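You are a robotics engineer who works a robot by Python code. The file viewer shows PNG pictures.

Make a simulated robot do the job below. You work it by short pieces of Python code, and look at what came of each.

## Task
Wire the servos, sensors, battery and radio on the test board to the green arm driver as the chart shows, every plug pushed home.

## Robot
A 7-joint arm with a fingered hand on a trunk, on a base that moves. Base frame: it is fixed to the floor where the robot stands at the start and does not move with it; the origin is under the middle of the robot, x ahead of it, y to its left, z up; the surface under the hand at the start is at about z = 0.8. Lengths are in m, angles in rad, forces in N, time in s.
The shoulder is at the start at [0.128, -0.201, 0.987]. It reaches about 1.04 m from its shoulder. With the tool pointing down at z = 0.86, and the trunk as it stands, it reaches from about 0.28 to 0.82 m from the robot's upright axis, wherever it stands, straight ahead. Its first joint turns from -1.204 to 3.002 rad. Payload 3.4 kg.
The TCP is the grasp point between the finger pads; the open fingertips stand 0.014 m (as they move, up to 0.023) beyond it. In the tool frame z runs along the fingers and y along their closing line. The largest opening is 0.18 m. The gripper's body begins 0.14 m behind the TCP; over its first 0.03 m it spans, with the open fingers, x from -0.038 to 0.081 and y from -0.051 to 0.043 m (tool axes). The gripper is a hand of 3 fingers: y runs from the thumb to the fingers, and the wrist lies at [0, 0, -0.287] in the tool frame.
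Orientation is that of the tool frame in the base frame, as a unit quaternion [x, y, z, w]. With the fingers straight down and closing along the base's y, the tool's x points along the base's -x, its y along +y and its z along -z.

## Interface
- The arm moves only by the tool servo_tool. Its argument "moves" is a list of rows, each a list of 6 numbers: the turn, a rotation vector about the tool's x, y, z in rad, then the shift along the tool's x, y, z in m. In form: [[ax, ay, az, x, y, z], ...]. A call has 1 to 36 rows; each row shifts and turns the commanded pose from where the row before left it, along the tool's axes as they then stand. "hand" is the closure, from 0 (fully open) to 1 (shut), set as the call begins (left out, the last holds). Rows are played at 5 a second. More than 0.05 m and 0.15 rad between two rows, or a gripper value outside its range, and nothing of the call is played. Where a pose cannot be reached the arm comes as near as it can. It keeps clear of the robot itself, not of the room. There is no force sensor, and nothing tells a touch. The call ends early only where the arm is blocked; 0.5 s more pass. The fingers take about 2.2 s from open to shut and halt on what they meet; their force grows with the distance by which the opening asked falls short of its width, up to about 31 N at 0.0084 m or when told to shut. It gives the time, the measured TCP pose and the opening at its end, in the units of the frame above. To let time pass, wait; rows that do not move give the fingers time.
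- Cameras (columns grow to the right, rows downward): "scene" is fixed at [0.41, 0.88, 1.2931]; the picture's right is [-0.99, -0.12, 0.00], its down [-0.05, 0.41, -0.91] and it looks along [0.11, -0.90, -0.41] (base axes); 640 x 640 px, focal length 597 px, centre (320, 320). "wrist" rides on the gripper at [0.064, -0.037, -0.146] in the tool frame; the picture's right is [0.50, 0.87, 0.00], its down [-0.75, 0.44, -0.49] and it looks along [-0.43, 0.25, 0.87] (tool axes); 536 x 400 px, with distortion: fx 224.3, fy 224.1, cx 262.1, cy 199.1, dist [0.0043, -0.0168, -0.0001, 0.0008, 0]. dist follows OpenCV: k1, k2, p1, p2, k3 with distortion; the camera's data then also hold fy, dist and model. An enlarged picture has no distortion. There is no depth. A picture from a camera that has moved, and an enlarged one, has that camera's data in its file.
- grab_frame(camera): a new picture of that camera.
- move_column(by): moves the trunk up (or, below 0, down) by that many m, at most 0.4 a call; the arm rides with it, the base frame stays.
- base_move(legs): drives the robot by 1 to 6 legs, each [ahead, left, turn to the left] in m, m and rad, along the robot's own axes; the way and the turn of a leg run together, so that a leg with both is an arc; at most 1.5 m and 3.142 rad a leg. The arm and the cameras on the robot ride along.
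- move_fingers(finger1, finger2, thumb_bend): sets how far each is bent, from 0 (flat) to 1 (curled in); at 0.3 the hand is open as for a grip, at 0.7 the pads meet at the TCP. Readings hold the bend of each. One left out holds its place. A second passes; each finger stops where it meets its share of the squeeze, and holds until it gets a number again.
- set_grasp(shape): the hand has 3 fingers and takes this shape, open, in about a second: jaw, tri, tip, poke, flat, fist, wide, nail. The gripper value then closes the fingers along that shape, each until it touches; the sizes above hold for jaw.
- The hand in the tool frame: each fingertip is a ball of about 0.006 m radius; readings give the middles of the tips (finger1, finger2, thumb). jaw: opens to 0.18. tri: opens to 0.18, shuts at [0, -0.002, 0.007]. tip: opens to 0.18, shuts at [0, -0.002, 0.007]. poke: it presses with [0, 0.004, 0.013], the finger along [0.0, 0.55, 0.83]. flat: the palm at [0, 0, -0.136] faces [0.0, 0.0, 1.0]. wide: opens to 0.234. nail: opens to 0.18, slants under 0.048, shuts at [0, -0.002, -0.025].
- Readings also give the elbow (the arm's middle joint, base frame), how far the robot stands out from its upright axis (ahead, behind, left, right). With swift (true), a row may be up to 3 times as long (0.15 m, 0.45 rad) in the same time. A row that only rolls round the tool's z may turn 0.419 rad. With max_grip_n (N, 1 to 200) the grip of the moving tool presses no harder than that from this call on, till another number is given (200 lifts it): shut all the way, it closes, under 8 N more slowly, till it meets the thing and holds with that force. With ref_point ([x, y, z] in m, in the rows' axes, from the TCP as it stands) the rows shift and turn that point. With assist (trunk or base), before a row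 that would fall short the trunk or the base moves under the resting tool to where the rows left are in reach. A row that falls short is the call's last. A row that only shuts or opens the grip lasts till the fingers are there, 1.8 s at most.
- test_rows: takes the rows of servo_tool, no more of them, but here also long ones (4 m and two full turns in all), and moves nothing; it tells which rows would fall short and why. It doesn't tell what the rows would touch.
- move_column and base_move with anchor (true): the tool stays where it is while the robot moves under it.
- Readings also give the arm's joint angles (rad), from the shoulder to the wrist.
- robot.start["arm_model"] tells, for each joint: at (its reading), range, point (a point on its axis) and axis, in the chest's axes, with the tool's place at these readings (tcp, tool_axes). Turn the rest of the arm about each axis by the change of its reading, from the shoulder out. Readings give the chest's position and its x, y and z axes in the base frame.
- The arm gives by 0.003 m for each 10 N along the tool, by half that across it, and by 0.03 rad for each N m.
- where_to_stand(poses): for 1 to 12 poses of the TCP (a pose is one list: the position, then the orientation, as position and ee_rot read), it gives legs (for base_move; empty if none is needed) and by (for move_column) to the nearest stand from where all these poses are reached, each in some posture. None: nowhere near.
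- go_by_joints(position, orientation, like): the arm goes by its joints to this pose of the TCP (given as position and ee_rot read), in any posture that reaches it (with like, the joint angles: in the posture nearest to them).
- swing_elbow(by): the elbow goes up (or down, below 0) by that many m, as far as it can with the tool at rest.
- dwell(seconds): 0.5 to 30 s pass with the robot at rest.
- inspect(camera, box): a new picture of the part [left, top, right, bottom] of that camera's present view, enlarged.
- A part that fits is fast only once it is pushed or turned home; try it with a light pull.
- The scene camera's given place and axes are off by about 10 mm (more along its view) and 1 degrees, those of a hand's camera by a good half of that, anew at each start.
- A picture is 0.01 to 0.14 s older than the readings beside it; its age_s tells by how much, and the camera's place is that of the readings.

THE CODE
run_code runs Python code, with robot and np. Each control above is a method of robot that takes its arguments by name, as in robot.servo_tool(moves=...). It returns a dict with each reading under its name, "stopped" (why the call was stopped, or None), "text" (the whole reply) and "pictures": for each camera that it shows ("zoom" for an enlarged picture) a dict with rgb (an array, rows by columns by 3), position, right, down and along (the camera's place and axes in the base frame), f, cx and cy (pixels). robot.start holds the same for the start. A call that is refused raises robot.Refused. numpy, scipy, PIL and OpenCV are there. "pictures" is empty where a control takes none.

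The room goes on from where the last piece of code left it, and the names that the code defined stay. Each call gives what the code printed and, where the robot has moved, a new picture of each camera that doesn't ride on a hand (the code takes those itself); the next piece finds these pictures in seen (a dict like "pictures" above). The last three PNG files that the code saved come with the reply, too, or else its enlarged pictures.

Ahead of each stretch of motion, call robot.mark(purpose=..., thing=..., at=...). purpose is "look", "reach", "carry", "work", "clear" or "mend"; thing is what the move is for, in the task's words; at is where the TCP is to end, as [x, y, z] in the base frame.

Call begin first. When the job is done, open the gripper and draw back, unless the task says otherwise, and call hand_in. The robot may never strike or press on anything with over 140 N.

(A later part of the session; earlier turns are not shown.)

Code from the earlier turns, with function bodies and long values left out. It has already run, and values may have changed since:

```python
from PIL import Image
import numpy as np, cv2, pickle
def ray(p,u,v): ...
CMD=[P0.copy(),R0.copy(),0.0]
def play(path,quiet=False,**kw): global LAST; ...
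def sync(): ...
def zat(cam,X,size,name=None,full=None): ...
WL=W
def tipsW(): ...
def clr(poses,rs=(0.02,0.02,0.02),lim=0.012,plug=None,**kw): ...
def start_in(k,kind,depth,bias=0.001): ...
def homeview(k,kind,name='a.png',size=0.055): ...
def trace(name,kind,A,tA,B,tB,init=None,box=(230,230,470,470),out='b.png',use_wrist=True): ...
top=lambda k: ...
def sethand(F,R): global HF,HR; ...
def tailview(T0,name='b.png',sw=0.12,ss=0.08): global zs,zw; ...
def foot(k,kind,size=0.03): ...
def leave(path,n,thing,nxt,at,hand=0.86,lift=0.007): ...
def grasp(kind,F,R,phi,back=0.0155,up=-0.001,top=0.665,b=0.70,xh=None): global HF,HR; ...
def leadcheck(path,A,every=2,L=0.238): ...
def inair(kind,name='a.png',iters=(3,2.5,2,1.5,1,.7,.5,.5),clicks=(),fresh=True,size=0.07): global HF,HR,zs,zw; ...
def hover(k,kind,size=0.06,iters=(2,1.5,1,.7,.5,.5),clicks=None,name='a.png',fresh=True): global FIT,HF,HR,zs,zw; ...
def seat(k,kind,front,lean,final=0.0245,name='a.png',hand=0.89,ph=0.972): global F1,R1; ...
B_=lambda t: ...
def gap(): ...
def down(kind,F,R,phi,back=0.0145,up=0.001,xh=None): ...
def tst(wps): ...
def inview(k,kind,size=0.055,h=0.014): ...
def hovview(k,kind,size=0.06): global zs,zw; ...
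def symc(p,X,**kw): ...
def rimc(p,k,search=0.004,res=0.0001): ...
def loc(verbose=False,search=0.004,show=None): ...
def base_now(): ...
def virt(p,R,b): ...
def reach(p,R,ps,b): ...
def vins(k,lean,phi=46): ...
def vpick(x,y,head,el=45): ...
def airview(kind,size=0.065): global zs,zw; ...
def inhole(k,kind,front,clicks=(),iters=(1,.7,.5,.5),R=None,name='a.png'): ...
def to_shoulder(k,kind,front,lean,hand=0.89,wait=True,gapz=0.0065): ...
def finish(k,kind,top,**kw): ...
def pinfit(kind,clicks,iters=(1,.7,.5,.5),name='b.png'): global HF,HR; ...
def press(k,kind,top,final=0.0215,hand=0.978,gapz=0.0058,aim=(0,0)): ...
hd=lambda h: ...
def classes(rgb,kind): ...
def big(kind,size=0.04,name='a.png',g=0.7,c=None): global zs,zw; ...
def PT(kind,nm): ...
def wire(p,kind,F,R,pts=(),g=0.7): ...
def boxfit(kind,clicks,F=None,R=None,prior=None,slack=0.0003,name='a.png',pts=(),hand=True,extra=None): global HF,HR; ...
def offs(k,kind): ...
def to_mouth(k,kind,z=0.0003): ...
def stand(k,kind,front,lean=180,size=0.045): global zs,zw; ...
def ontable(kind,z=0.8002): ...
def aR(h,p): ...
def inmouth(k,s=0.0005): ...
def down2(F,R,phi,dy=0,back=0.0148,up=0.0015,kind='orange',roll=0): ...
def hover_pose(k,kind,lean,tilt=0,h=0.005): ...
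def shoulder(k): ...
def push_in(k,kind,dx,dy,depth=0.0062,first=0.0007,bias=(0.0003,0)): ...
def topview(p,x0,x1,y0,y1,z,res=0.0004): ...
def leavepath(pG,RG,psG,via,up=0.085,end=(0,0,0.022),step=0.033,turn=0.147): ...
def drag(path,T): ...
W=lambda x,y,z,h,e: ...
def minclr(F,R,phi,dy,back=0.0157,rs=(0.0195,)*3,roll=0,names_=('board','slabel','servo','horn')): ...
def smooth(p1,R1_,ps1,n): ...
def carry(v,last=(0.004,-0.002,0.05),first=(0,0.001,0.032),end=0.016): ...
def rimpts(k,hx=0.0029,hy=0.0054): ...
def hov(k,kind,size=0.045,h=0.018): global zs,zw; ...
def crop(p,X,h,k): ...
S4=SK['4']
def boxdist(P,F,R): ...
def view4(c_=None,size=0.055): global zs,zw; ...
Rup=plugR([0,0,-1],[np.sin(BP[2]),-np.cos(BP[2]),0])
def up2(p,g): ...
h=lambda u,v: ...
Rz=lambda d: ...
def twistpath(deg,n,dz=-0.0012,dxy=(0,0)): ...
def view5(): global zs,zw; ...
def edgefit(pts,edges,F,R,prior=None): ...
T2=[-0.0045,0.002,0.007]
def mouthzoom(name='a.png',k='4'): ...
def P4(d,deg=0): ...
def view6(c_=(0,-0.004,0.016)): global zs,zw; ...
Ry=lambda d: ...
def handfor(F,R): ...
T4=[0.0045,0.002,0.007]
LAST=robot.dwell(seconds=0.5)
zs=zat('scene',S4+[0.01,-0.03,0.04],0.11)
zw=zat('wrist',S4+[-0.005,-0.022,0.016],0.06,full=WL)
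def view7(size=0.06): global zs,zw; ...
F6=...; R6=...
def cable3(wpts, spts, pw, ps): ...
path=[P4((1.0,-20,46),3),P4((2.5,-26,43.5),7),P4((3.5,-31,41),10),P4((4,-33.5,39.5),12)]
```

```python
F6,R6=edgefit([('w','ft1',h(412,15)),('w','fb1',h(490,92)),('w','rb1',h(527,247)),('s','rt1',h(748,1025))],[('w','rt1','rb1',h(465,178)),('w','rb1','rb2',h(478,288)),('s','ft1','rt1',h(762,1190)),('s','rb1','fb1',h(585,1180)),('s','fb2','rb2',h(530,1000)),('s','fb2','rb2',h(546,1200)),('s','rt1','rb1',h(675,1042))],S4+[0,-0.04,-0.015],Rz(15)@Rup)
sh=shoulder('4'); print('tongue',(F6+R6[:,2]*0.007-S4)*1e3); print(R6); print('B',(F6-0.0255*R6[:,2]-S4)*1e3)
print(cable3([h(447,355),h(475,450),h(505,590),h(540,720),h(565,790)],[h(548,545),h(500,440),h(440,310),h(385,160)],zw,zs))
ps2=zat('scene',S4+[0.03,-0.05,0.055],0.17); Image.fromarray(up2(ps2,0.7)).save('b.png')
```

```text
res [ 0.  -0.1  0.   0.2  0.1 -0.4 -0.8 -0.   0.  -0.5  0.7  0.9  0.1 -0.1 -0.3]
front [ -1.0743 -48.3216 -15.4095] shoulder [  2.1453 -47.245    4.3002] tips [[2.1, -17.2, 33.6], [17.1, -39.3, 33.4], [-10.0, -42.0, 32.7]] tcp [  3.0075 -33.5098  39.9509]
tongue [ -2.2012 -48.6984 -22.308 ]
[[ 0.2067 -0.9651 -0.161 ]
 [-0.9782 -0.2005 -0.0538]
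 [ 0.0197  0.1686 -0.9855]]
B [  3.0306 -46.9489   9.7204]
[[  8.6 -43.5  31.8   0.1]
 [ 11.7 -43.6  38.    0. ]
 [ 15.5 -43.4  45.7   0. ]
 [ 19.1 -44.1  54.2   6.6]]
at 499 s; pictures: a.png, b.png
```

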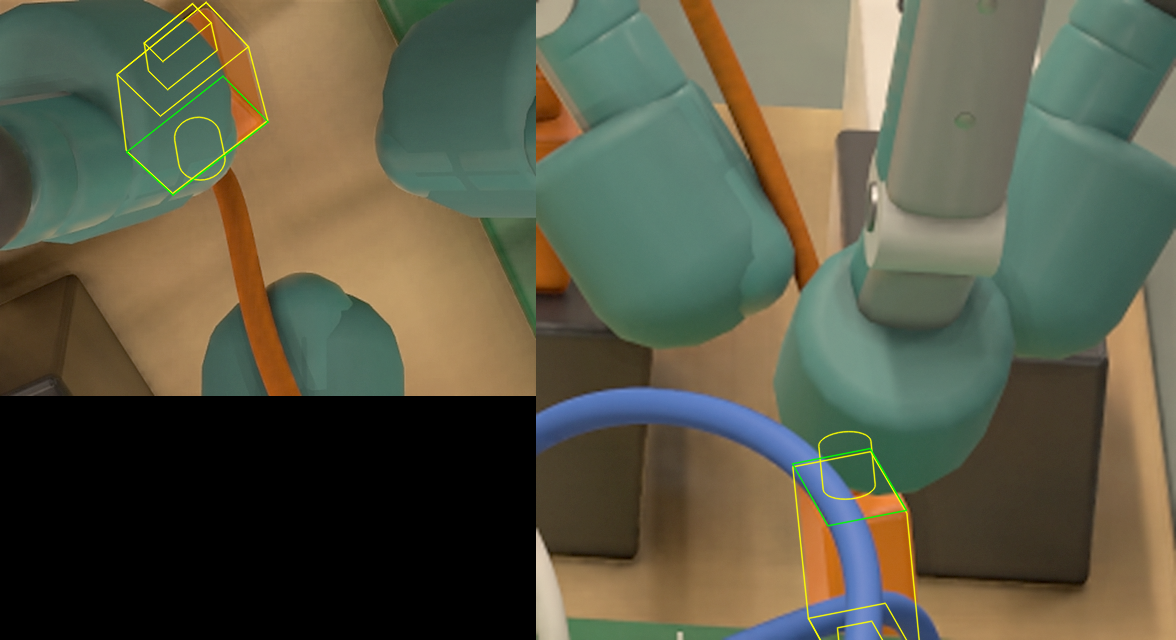

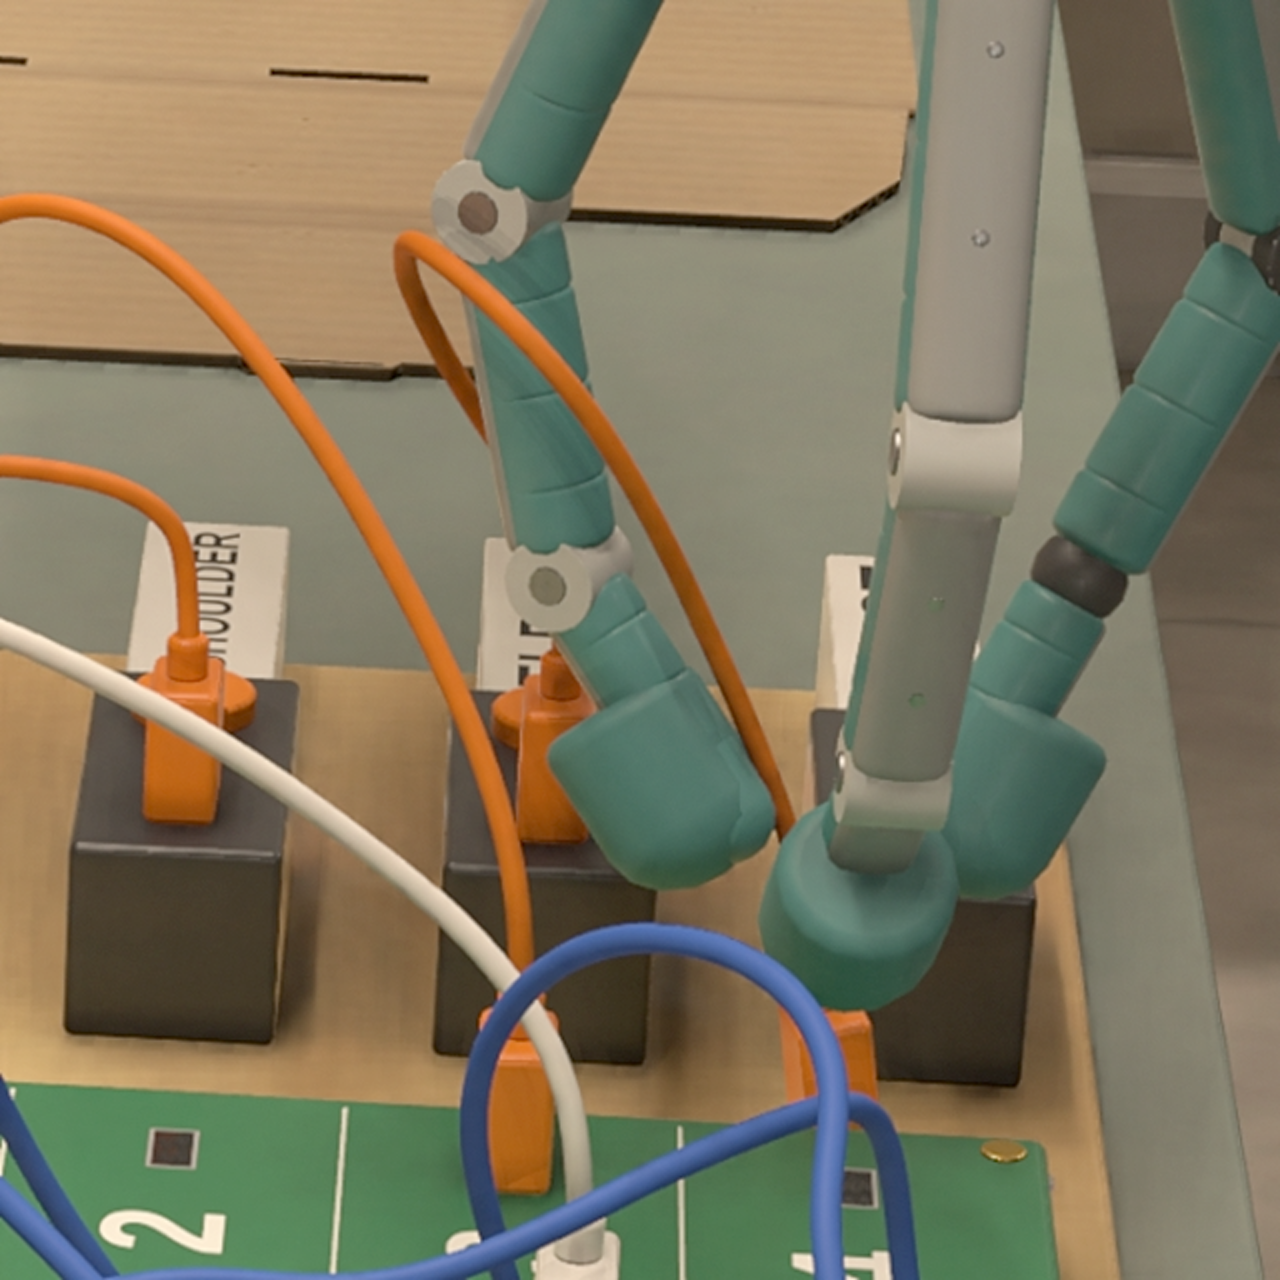

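```python
sync(); R_=CMD[1].copy(); ps_=CMD[2]; t2=np.array(LAST['fingertips'][1]); f20=tipsW()[1]
def viaf2(f2,deg): R=Rz(deg)@R_; return (S4+np.array(f2)*1e-3-R@t2,R,ps_+np.radians(deg))
path=[viaf2((16.2,-40.3,30.5),3),viaf2((14.8,-42.0,26.5),8),viaf2((13.6,-43.8,22.5),13),viaf2((12.8,-45.0,19.5),17)]
print([np.round((p[0]-S4)*1e3,1).tolist() for p in path], clr(path,rs=(0.016,)*3,lim=0.02))
play(path); loc(); view7(0.06); Image.fromarray(up2(WL,0.7)).save('c.png')
```

```text
[[1.8, -35.3, 37.0], [0.0, -38.2, 33.0], [-1.4, -41.3, 29.0], [-2.4, -43.6, 26.0]] {'driver': (18.5, 'f0.0', 3)}
t 500.2 stop None p [ 0.3313 -0.1085  0.8598] err mm [ 1.6 -1.5 -0.6] (read [1.5 1.  0.1] ) mrad [-2.4 -5.2 -1.5] q [ 2.21  0.45 -1.43  1.9  -1.31  1.73 -2.13]
   bend [0.66, 0.66, 0.66] tips [[14.3, 7.9, 6.4], [-12.4, 8.4, 7.1], [0.1, -15.8, 6.7]]
no landmarks
  n 0 true err mm [ 1.6 -1.5 -0.6] front above [ -5.  -57.3   3.1]
tips [[-6.3, -29.8, 19.0], [14.5, -46.6, 19.0], [-10.7, -57.0, 18.1]]
at 500 s; pictures: scene, a.png, b.png, c.png
```

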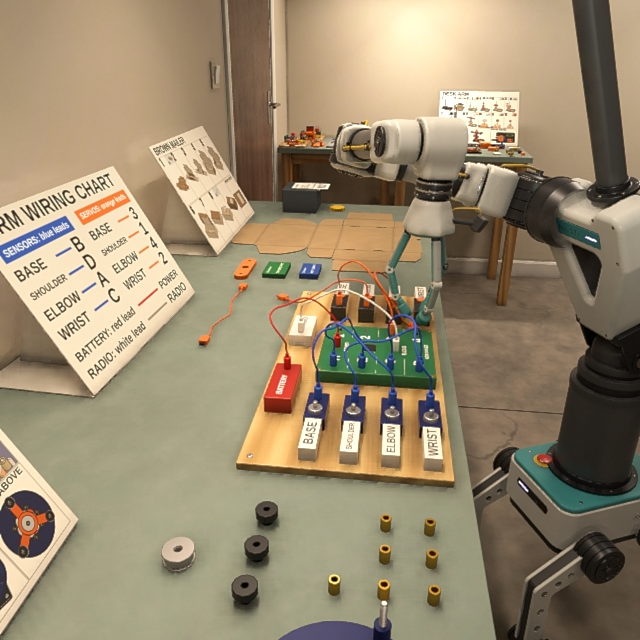

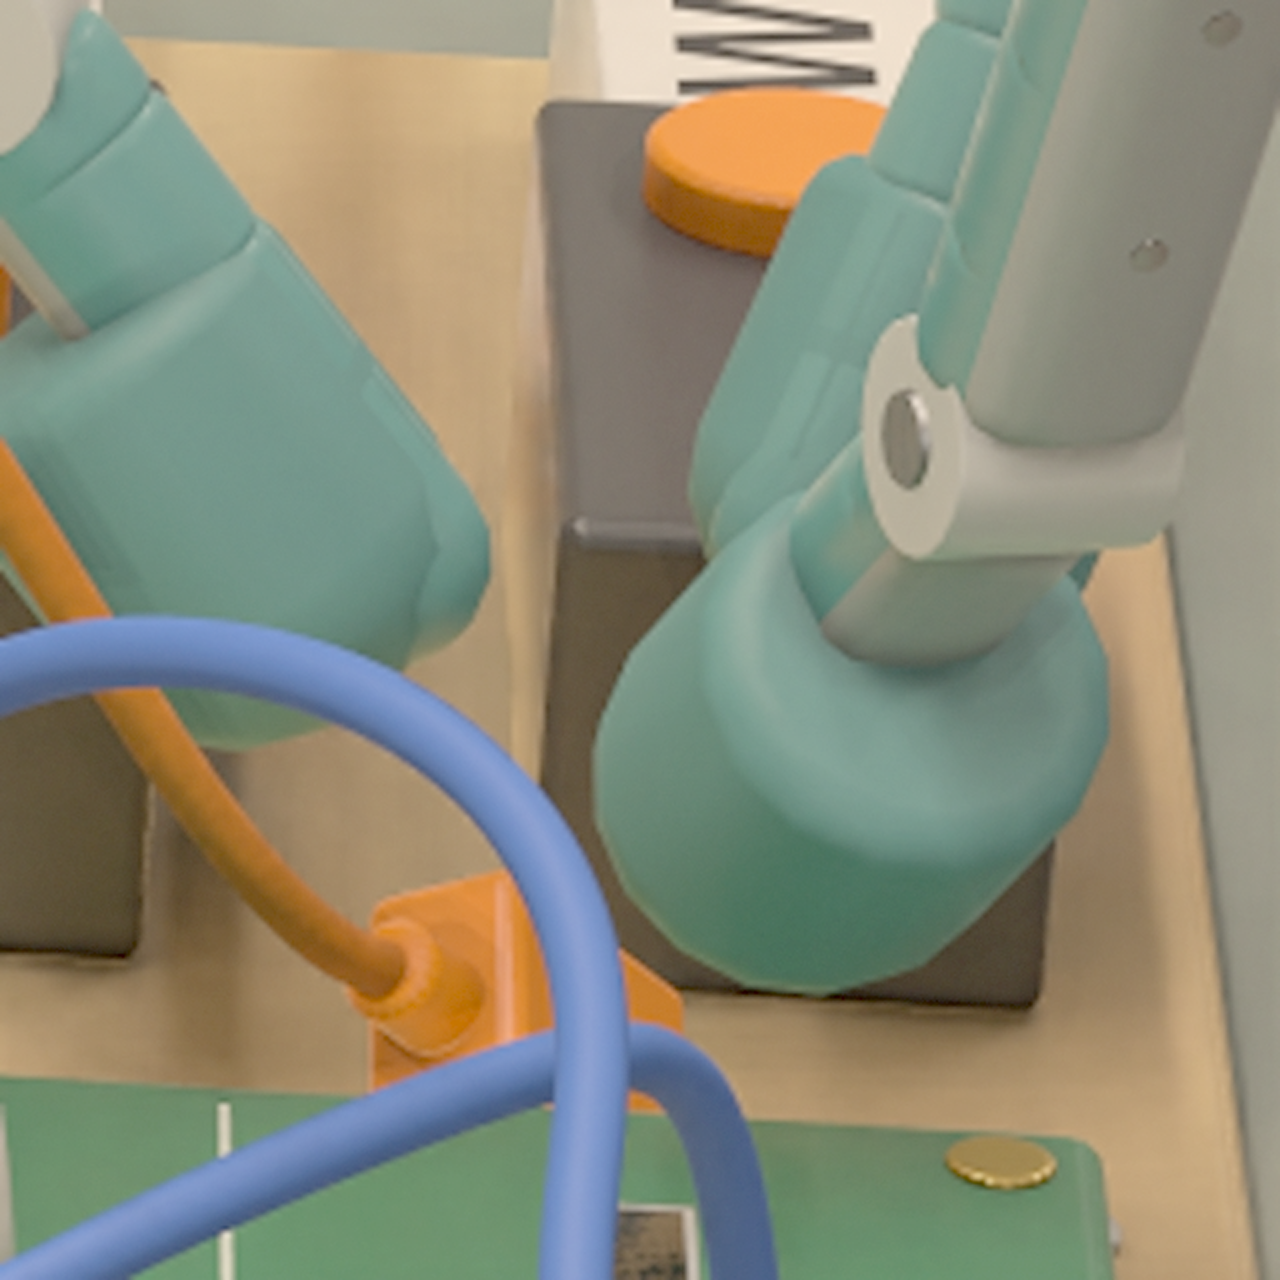

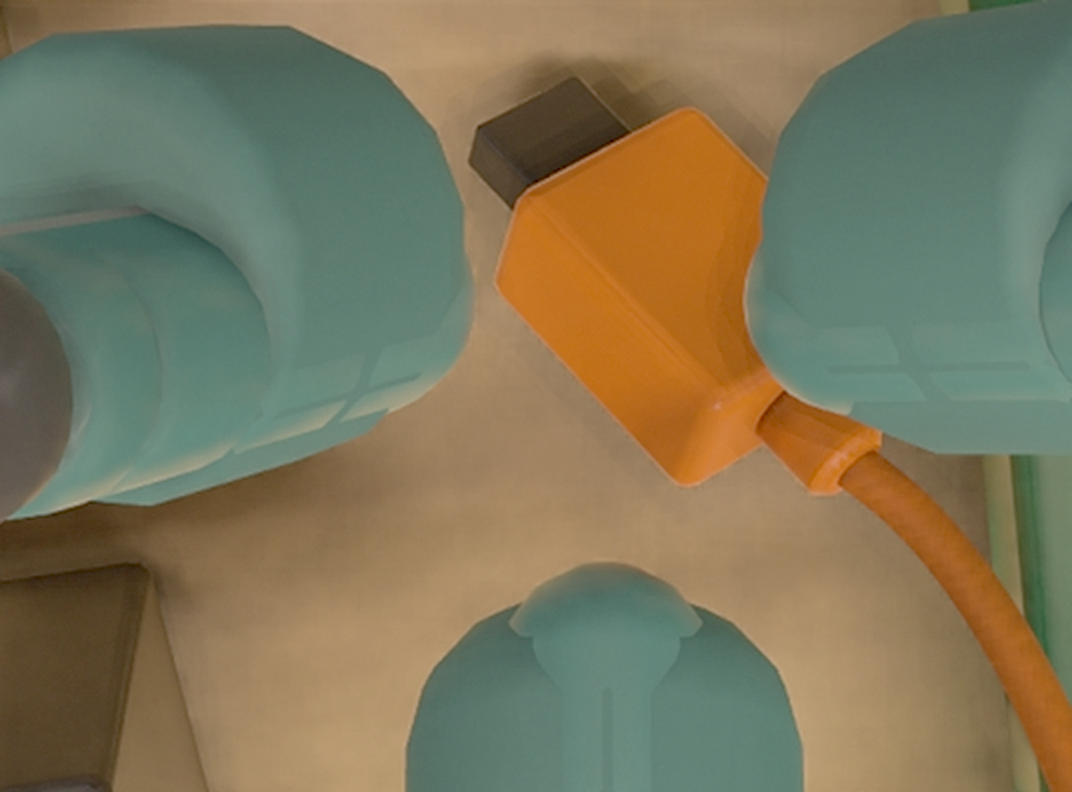

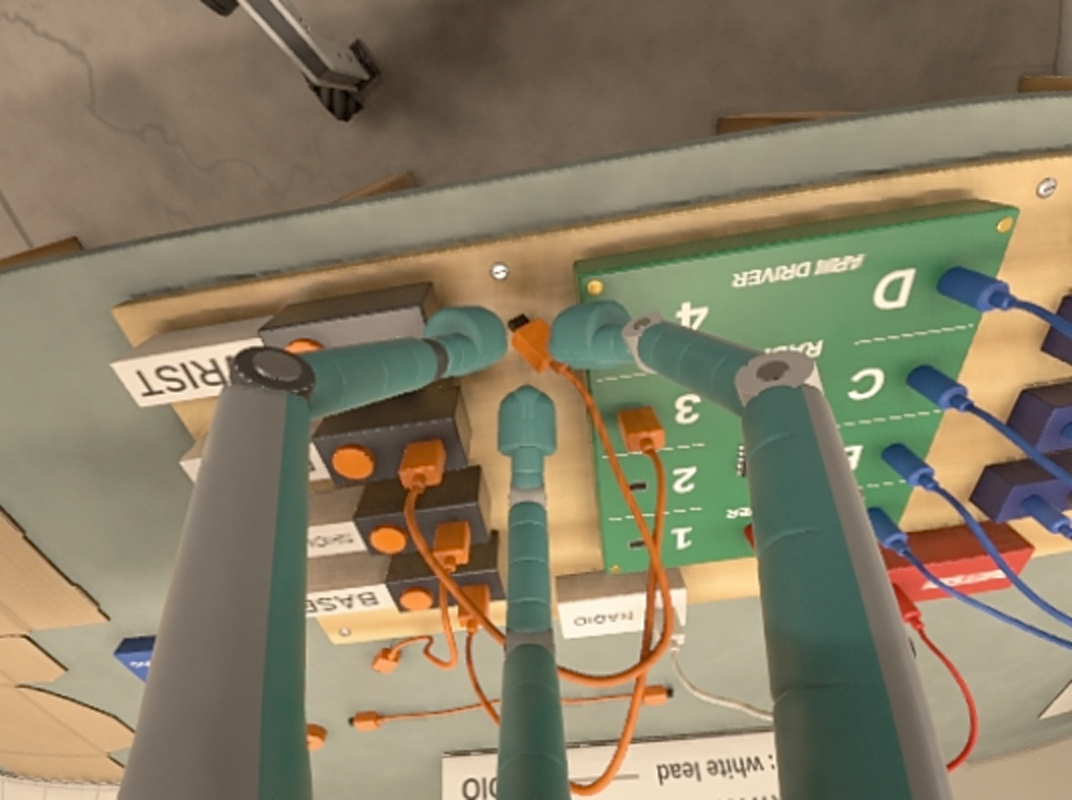

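```python
Rg=Rz(35)@Ry(55)@Rup
F6,R6=edgefit([('w','ft1',h(692,108)),('w','ft2',h(523,198)),('w','fb2',h(497,283)),('w','rb2',h(683,486)),('w','rt2',h(720,405)),('w','B',h(848,466)),('w',T2,h(575,78)),('w',T4,h(477,128)),('w',[0.0045,-0.002,0.007],h(469,163)),('s','rt2',h(503,872)),('s','rb2',h(376,906)),('s','B',h(385,978)),('s','ft2',h(682,998))],[('s','rt1','rt2',h(503,1030)),('s','rb1','rb2',h(372,1080))],S4+[0,-0.045,-0.016],Rg,prior=lambda F,R:[(min((F+R@np.array([sx*0.0045,-0.002,0.007]))[2] for sx in(-1,1))-0.812)/0.0007])
sh=shoulder('4'); print('tongue',(F6+R6[:,2]*0.007-S4)*1e3); print(R6); print('B',(F6-0.0255*R6[:,2]-S4)*1e3); a=R6[:,2]; print('head',np.degrees(np.arctan2(a[1],a[0])),'pitch',np.degrees(-np.arcsin(a[2])))
```

```text
res [ 0.1 -0.4 -0.4 -0.3 -0.2 -0.2  0.5 -0.4  0.1 -0.5  0.5 -1.   0.2 -0.4 -0.1 -0.3 -0.3  0.2 -0.2 -0.4 -0.6 -0.8 -0.2 -0.9 -1.6 -0.   0.4  0.6 -0. ]
front [ -0.6118 -45.2214 -14.657 ] shoulder [  9.795  -34.2382  -1.5777] tips [[-6.3, -29.8, 19.0], [14.5, -46.6, 19.0], [-10.7, -57.0, 18.1]] tcp [ -0.743  -45.1071  25.422 ]
tongue [ -4.2542 -49.0655 -19.2348]
[[-0.0017 -0.854  -0.5203]
 [-0.7651  0.3362 -0.5492]
 [ 0.6439  0.3972 -0.654 ]]
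B [ 12.6568 -31.2178   2.0191]
head -133.45635549013124 pitch 40.84127354066217
at 500 s; pictures: a.png
```

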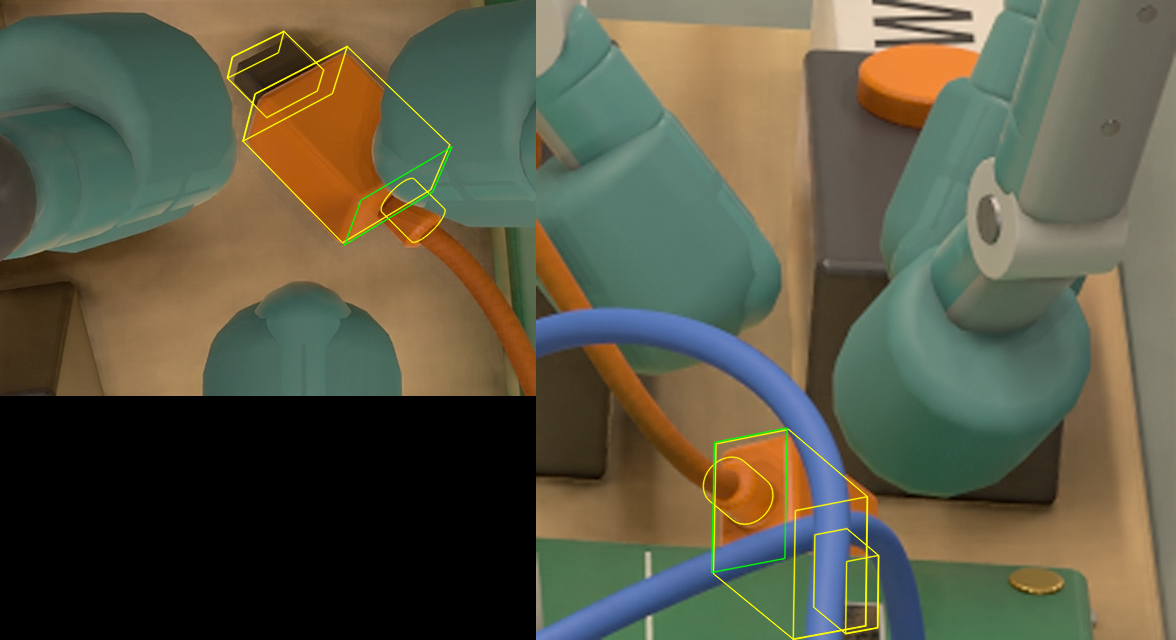

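```python
ps2=zat('scene',S4+[0.04,-0.04,0.045],0.17); Image.fromarray(up2(ps2,0.7)).save('b.png')
C1=cable3([h(848,466),h(900,503),h(955,562),h(1005,640),h(1045,720),h(1072,790)],[h(385,978),h(320,940),h(250,865),h(185,780),h(120,690)],zw,zs); print(C1)
print(cable3([h(563,369),h(590,400),h(612,455),h(638,515),h(660,580),h(666,630),h(645,668),h(600,680),h(560,672)],[h(120,690),h(60,570),h(5,465)],WL,zs))
```

```text
[[ 12.4 -31.4   1.    1.7]
 [ 16.3 -28.6   4.4   0. ]
 [ 20.7 -25.   10.4   0. ]
 [ 24.6 -23.   16.3   0. ]
 [ 28.5 -22.5  21.7   1.5]]
[[ 28.6 -21.   22.4   0.2]
 [ 32.4 -19.7  30.    0.2]
 [ 35.8 -18.8  36.4   0.2]]
at 500 s; pictures: b.png
```

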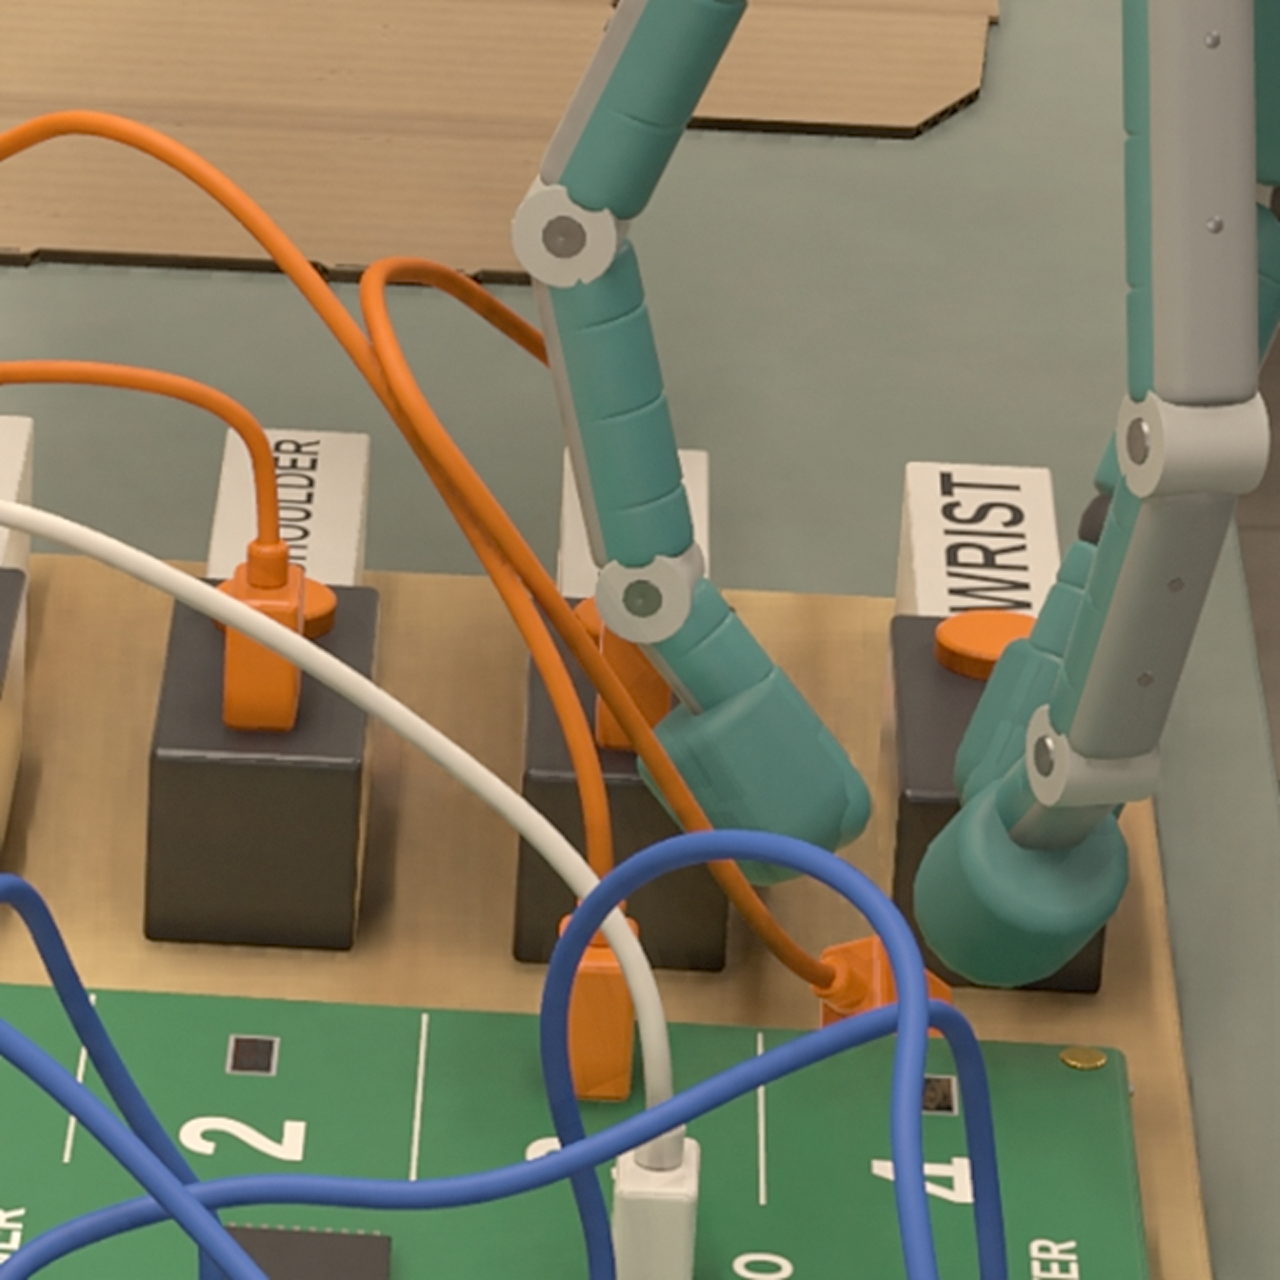

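```python
sync(); R_=CMD[1].copy(); ps_=CMD[2]
path=[P4((3,-41,26.5),-4),P4((10,-34.5,26.5),-11),P4((17,-28.5,24.5),-17),P4((21,-25.3,22),-21),P4((22.3,-24.4,20.3),-22)]
print(clr(path,rs=(0.016,)*3,lim=0.02))
robot.mark(purpose='mend',thing='orange lead above its plug',at=list(path[-1][0]))
play(path); loc(); view7(0.06); Image.fromarray(up2(WL,0.7)).save('c.png')
```

```text
{'driver': (7.1, 'f0.0', 4), 'plug 3': (7.8, 'f0.0', 4), 'lead o1': (13.2, 'f0.0', 4)}
t 501.6 stop None p [ 0.355  -0.087   0.8554] err mm [0.7 0.8 0.7] (read [-0.3  0.1  1. ] ) mrad [-1.5  1.6  2. ] q [ 2.25  0.42 -1.49  1.8  -1.3   1.71 -1.83]
   bend [0.66, 0.66, 0.66] tips [[14.3, 7.9, 6.4], [-12.4, 8.4, 7.1], [0.1, -15.8, 6.7]]
  n 2 true err mm [-1.   0.7  0.8] front above [ 12.7 -33.5  -1.2]
tips [[21.8, -7.4, 14.6], [34.8, -30.7, 14.6], [7.6, -31.1, 13.8]]
at 502 s; pictures: scene, a.png, b.png, c.png
```

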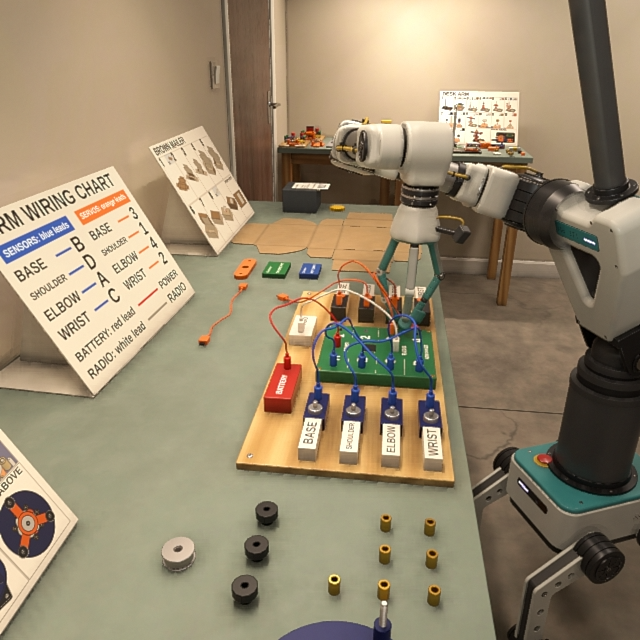

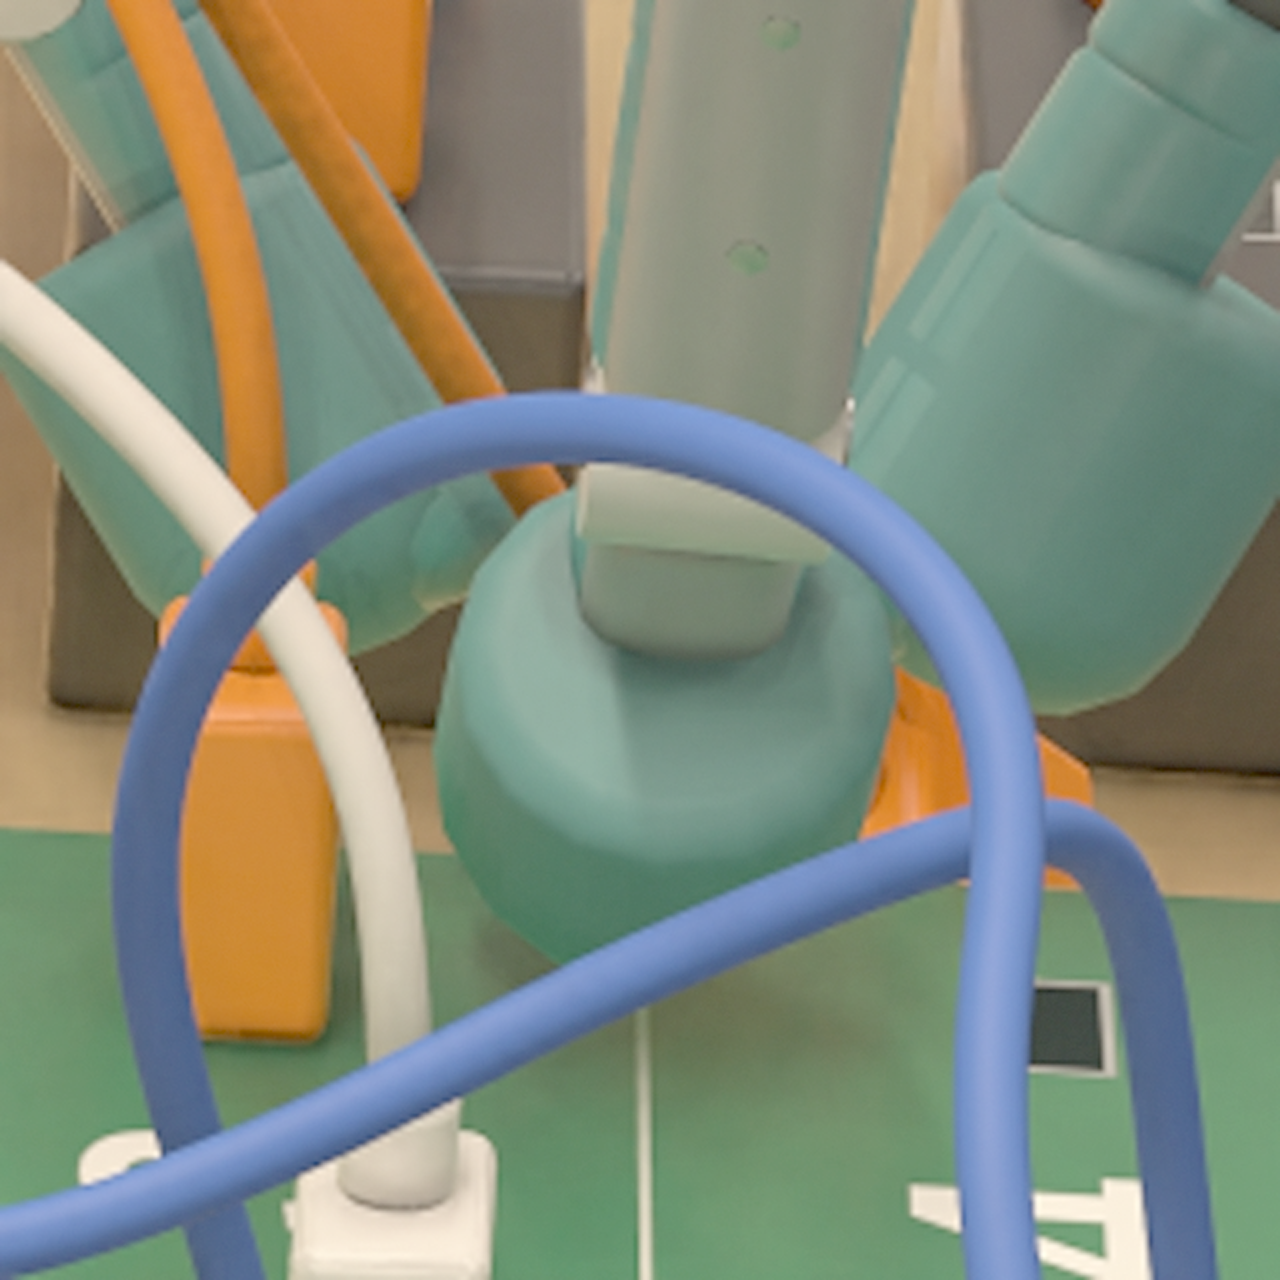

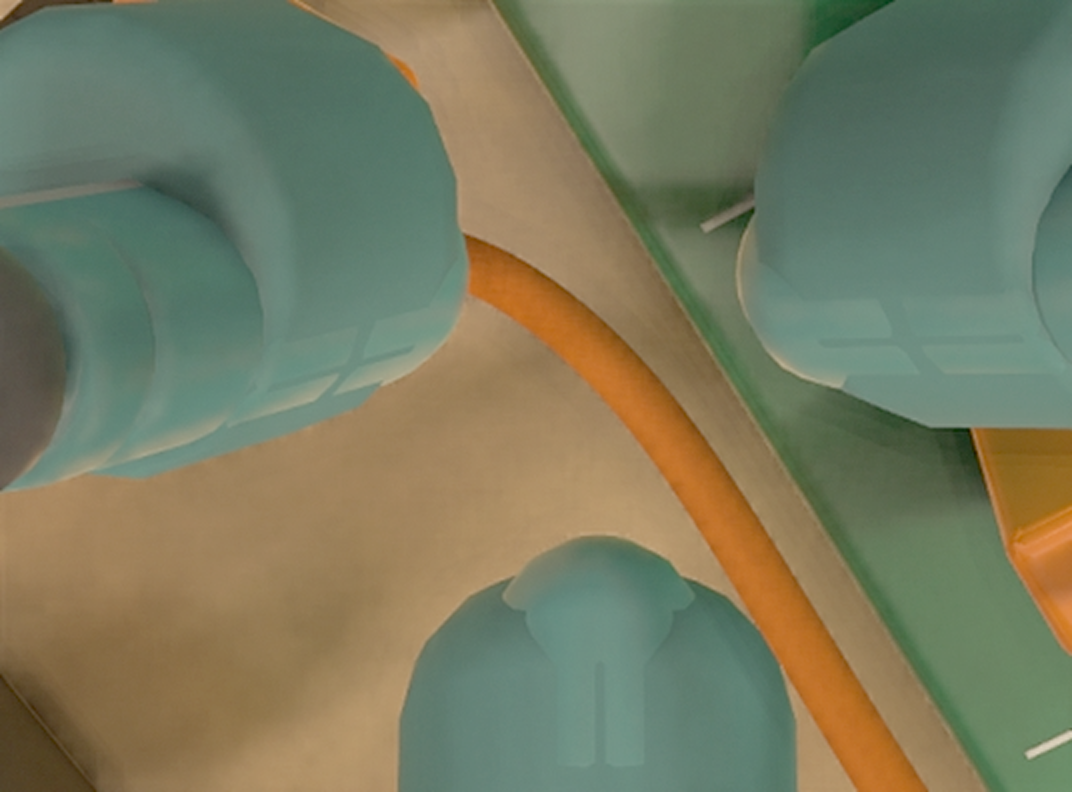

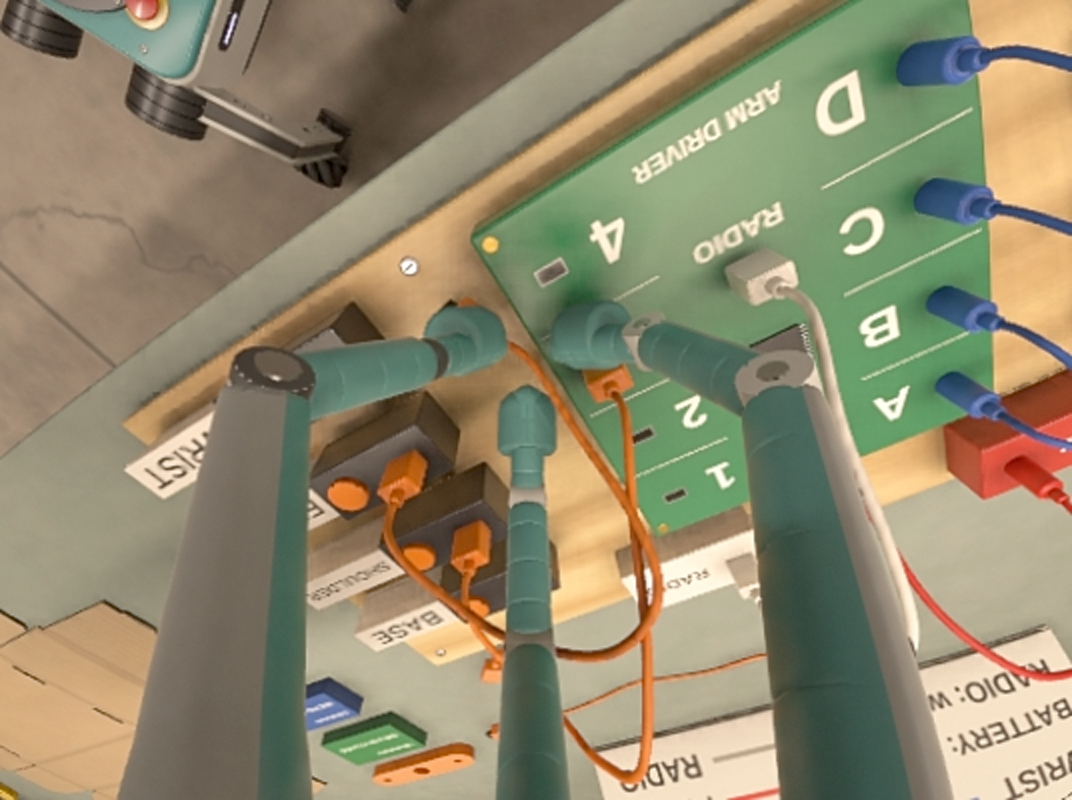

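```python
R_=CMD[1].copy(); ps_=CMD[2]; c=(CMD[0]-S4)*1e3
path=[P4(c),P4(c),P4((19.5,-27,22.5)),P4((15.5,-31,25)),P4((11,-35.5,27)),P4((6.5,-40,28))]
play(path,hand=0.988); loc(); view7(0.06); print(LAST['finger_gap']); ps2=zat('scene',tipsW().mean(0)+[0,0,-0.012],0.09); Image.fromarray(up2(ps2,0.6)).save('a.png'); Image.fromarray(up2(WL,0.7)).save('c.png')
```

```text
t 504.1 stop None p [ 0.3385 -0.1033  0.8645] err mm [0.  0.1 2.1] (read [1.2 0.5 2.2] ) mrad [0.3 0.5 2.2] q [ 2.26  0.44 -1.47  1.86 -1.28  1.72 -1.78]
   bend [0.7, 0.7, 0.7] tips [[3.7, 4.4, 7.3], [-2.5, 5.0, 6.7], [-0.2, -0.4, 6.9]]
  n 1 true err mm [-0.4  0.4  1.9] front above [ -2.4 -49.3   7.6]
tips [[8.6, -34.3, 22.7], [12.0, -39.5, 23.5], [6.2, -40.0, 23.0]]
0.0
at 504 s; pictures: scene, b.png, a.png, c.png
```

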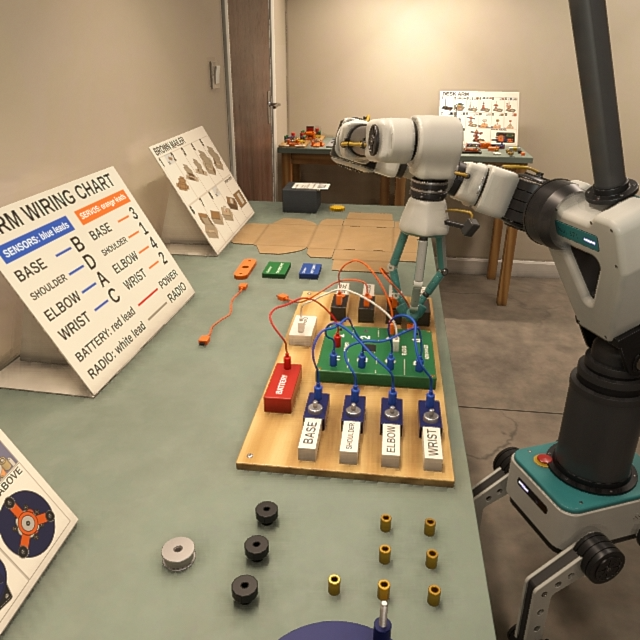

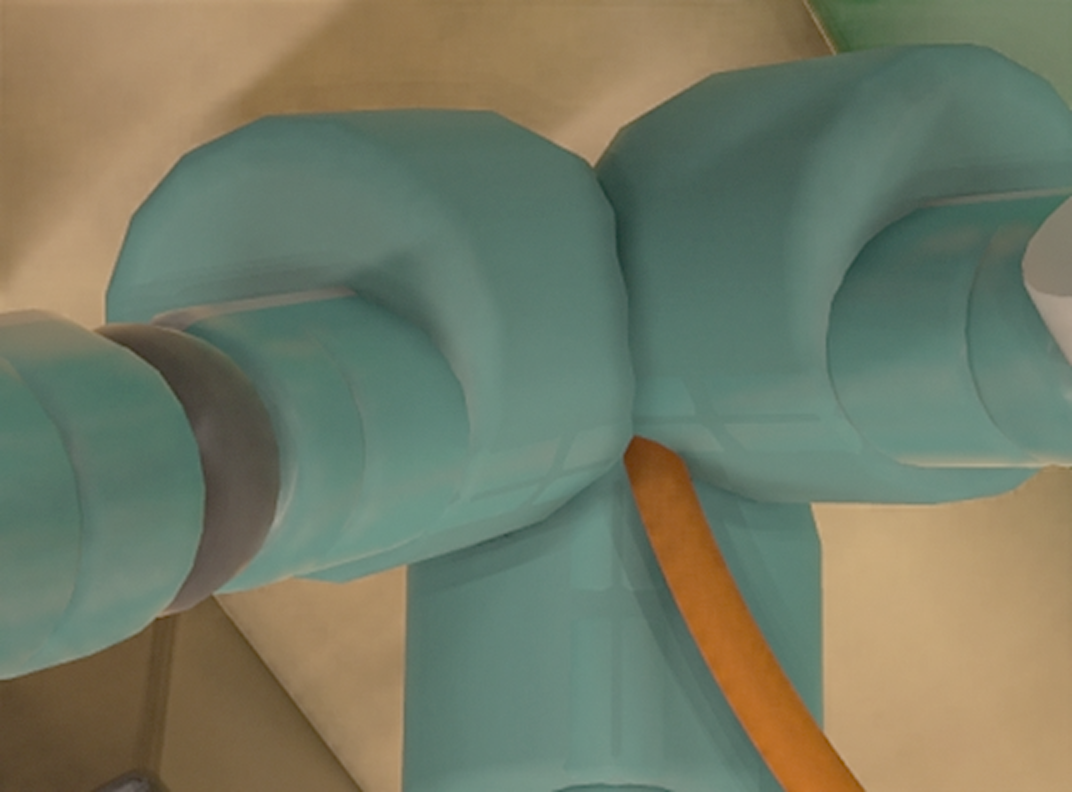

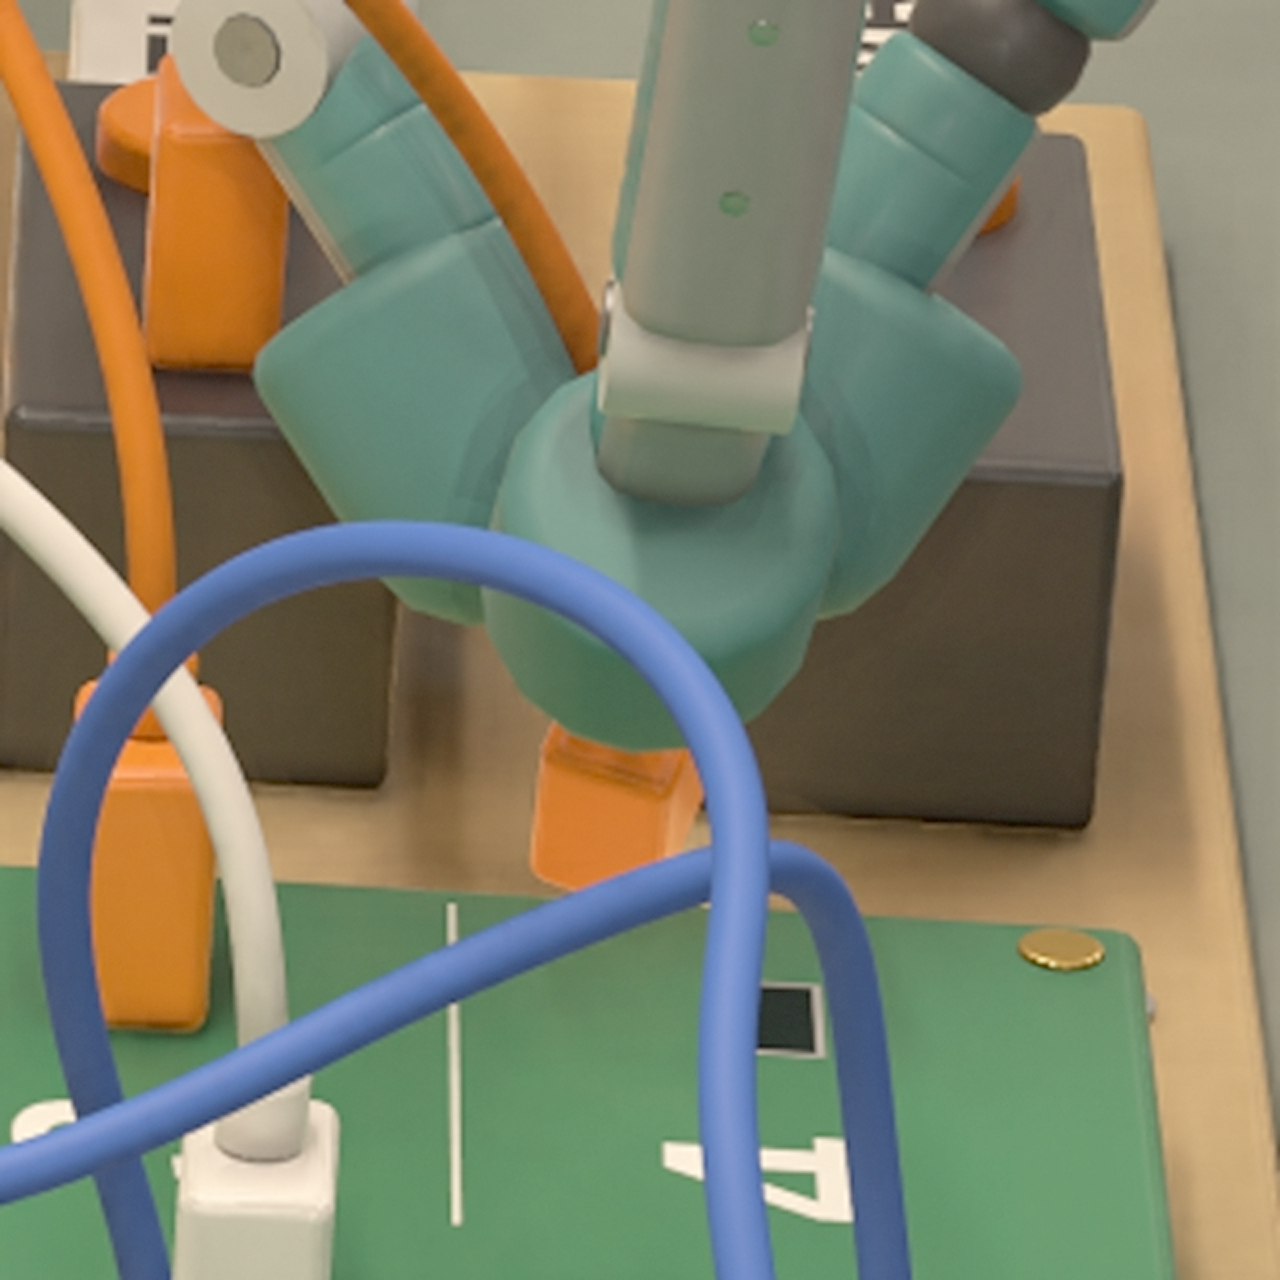

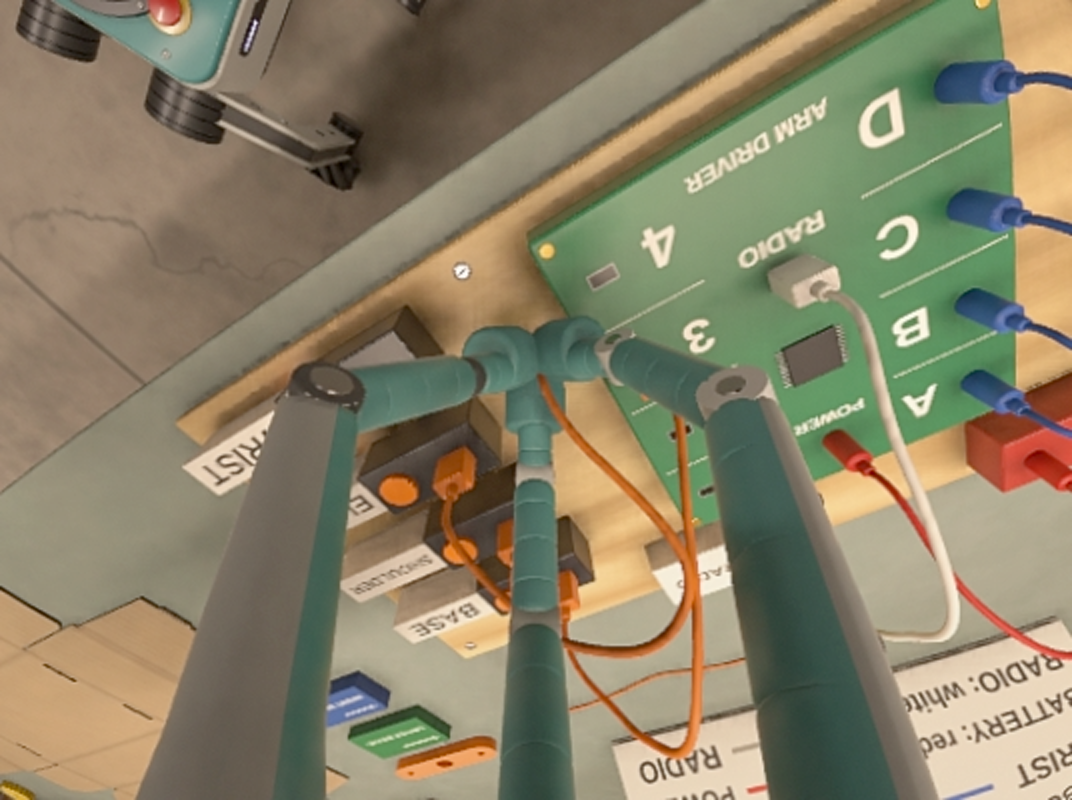

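```python
zs=zat('scene',S4+[0.01,-0.04,0.0],0.02); Image.fromarray(up2(zs,0.5)).save('a.png'); print(LAST['text'])
zw=zat('wrist',S4+[0.01,-0.04,0.005],0.07,full=WL); Image.fromarray(up2(zw,0.5)).save('b.png')
```

```text
clock: 504.1
position: [0.3397, -0.1029, 0.8646]
ee_rot: [0.515, 0.857, 0.01, 0.021]
finger_gap: 0.0
shape: jaw
bend: [0.7, 0.7, 0.7]
fingertips: [[0.0037, 0.0044, 0.0073], [-0.0025, 0.005, 0.0067], [-0.0002, -0.0004, 0.0069]]
joint angles: [2.264, 0.44, -1.473, 1.864, -1.278, 1.723, -1.784]
elbow: [0.4491, -0.4305, 1.0967]
joints allow a turn about the tool's z of: [5.061, -1.222]
trunk travel left (down, up): [-0.098, 0.445]
robot x, y, heading: [-0.1102, -0.299, 0.392]
stands out: [0.591, 0.285, 0.262, 0.404]
chest position: [-0.0041, -0.2571, 0.9899]
chest axes: [[0.8565, 0.3552, -0.3746], [-0.382, 0.9241, 0.0028], [0.3472, 0.1408, 0.9272]]
at 504 s; pictures: a.png, b.png
```

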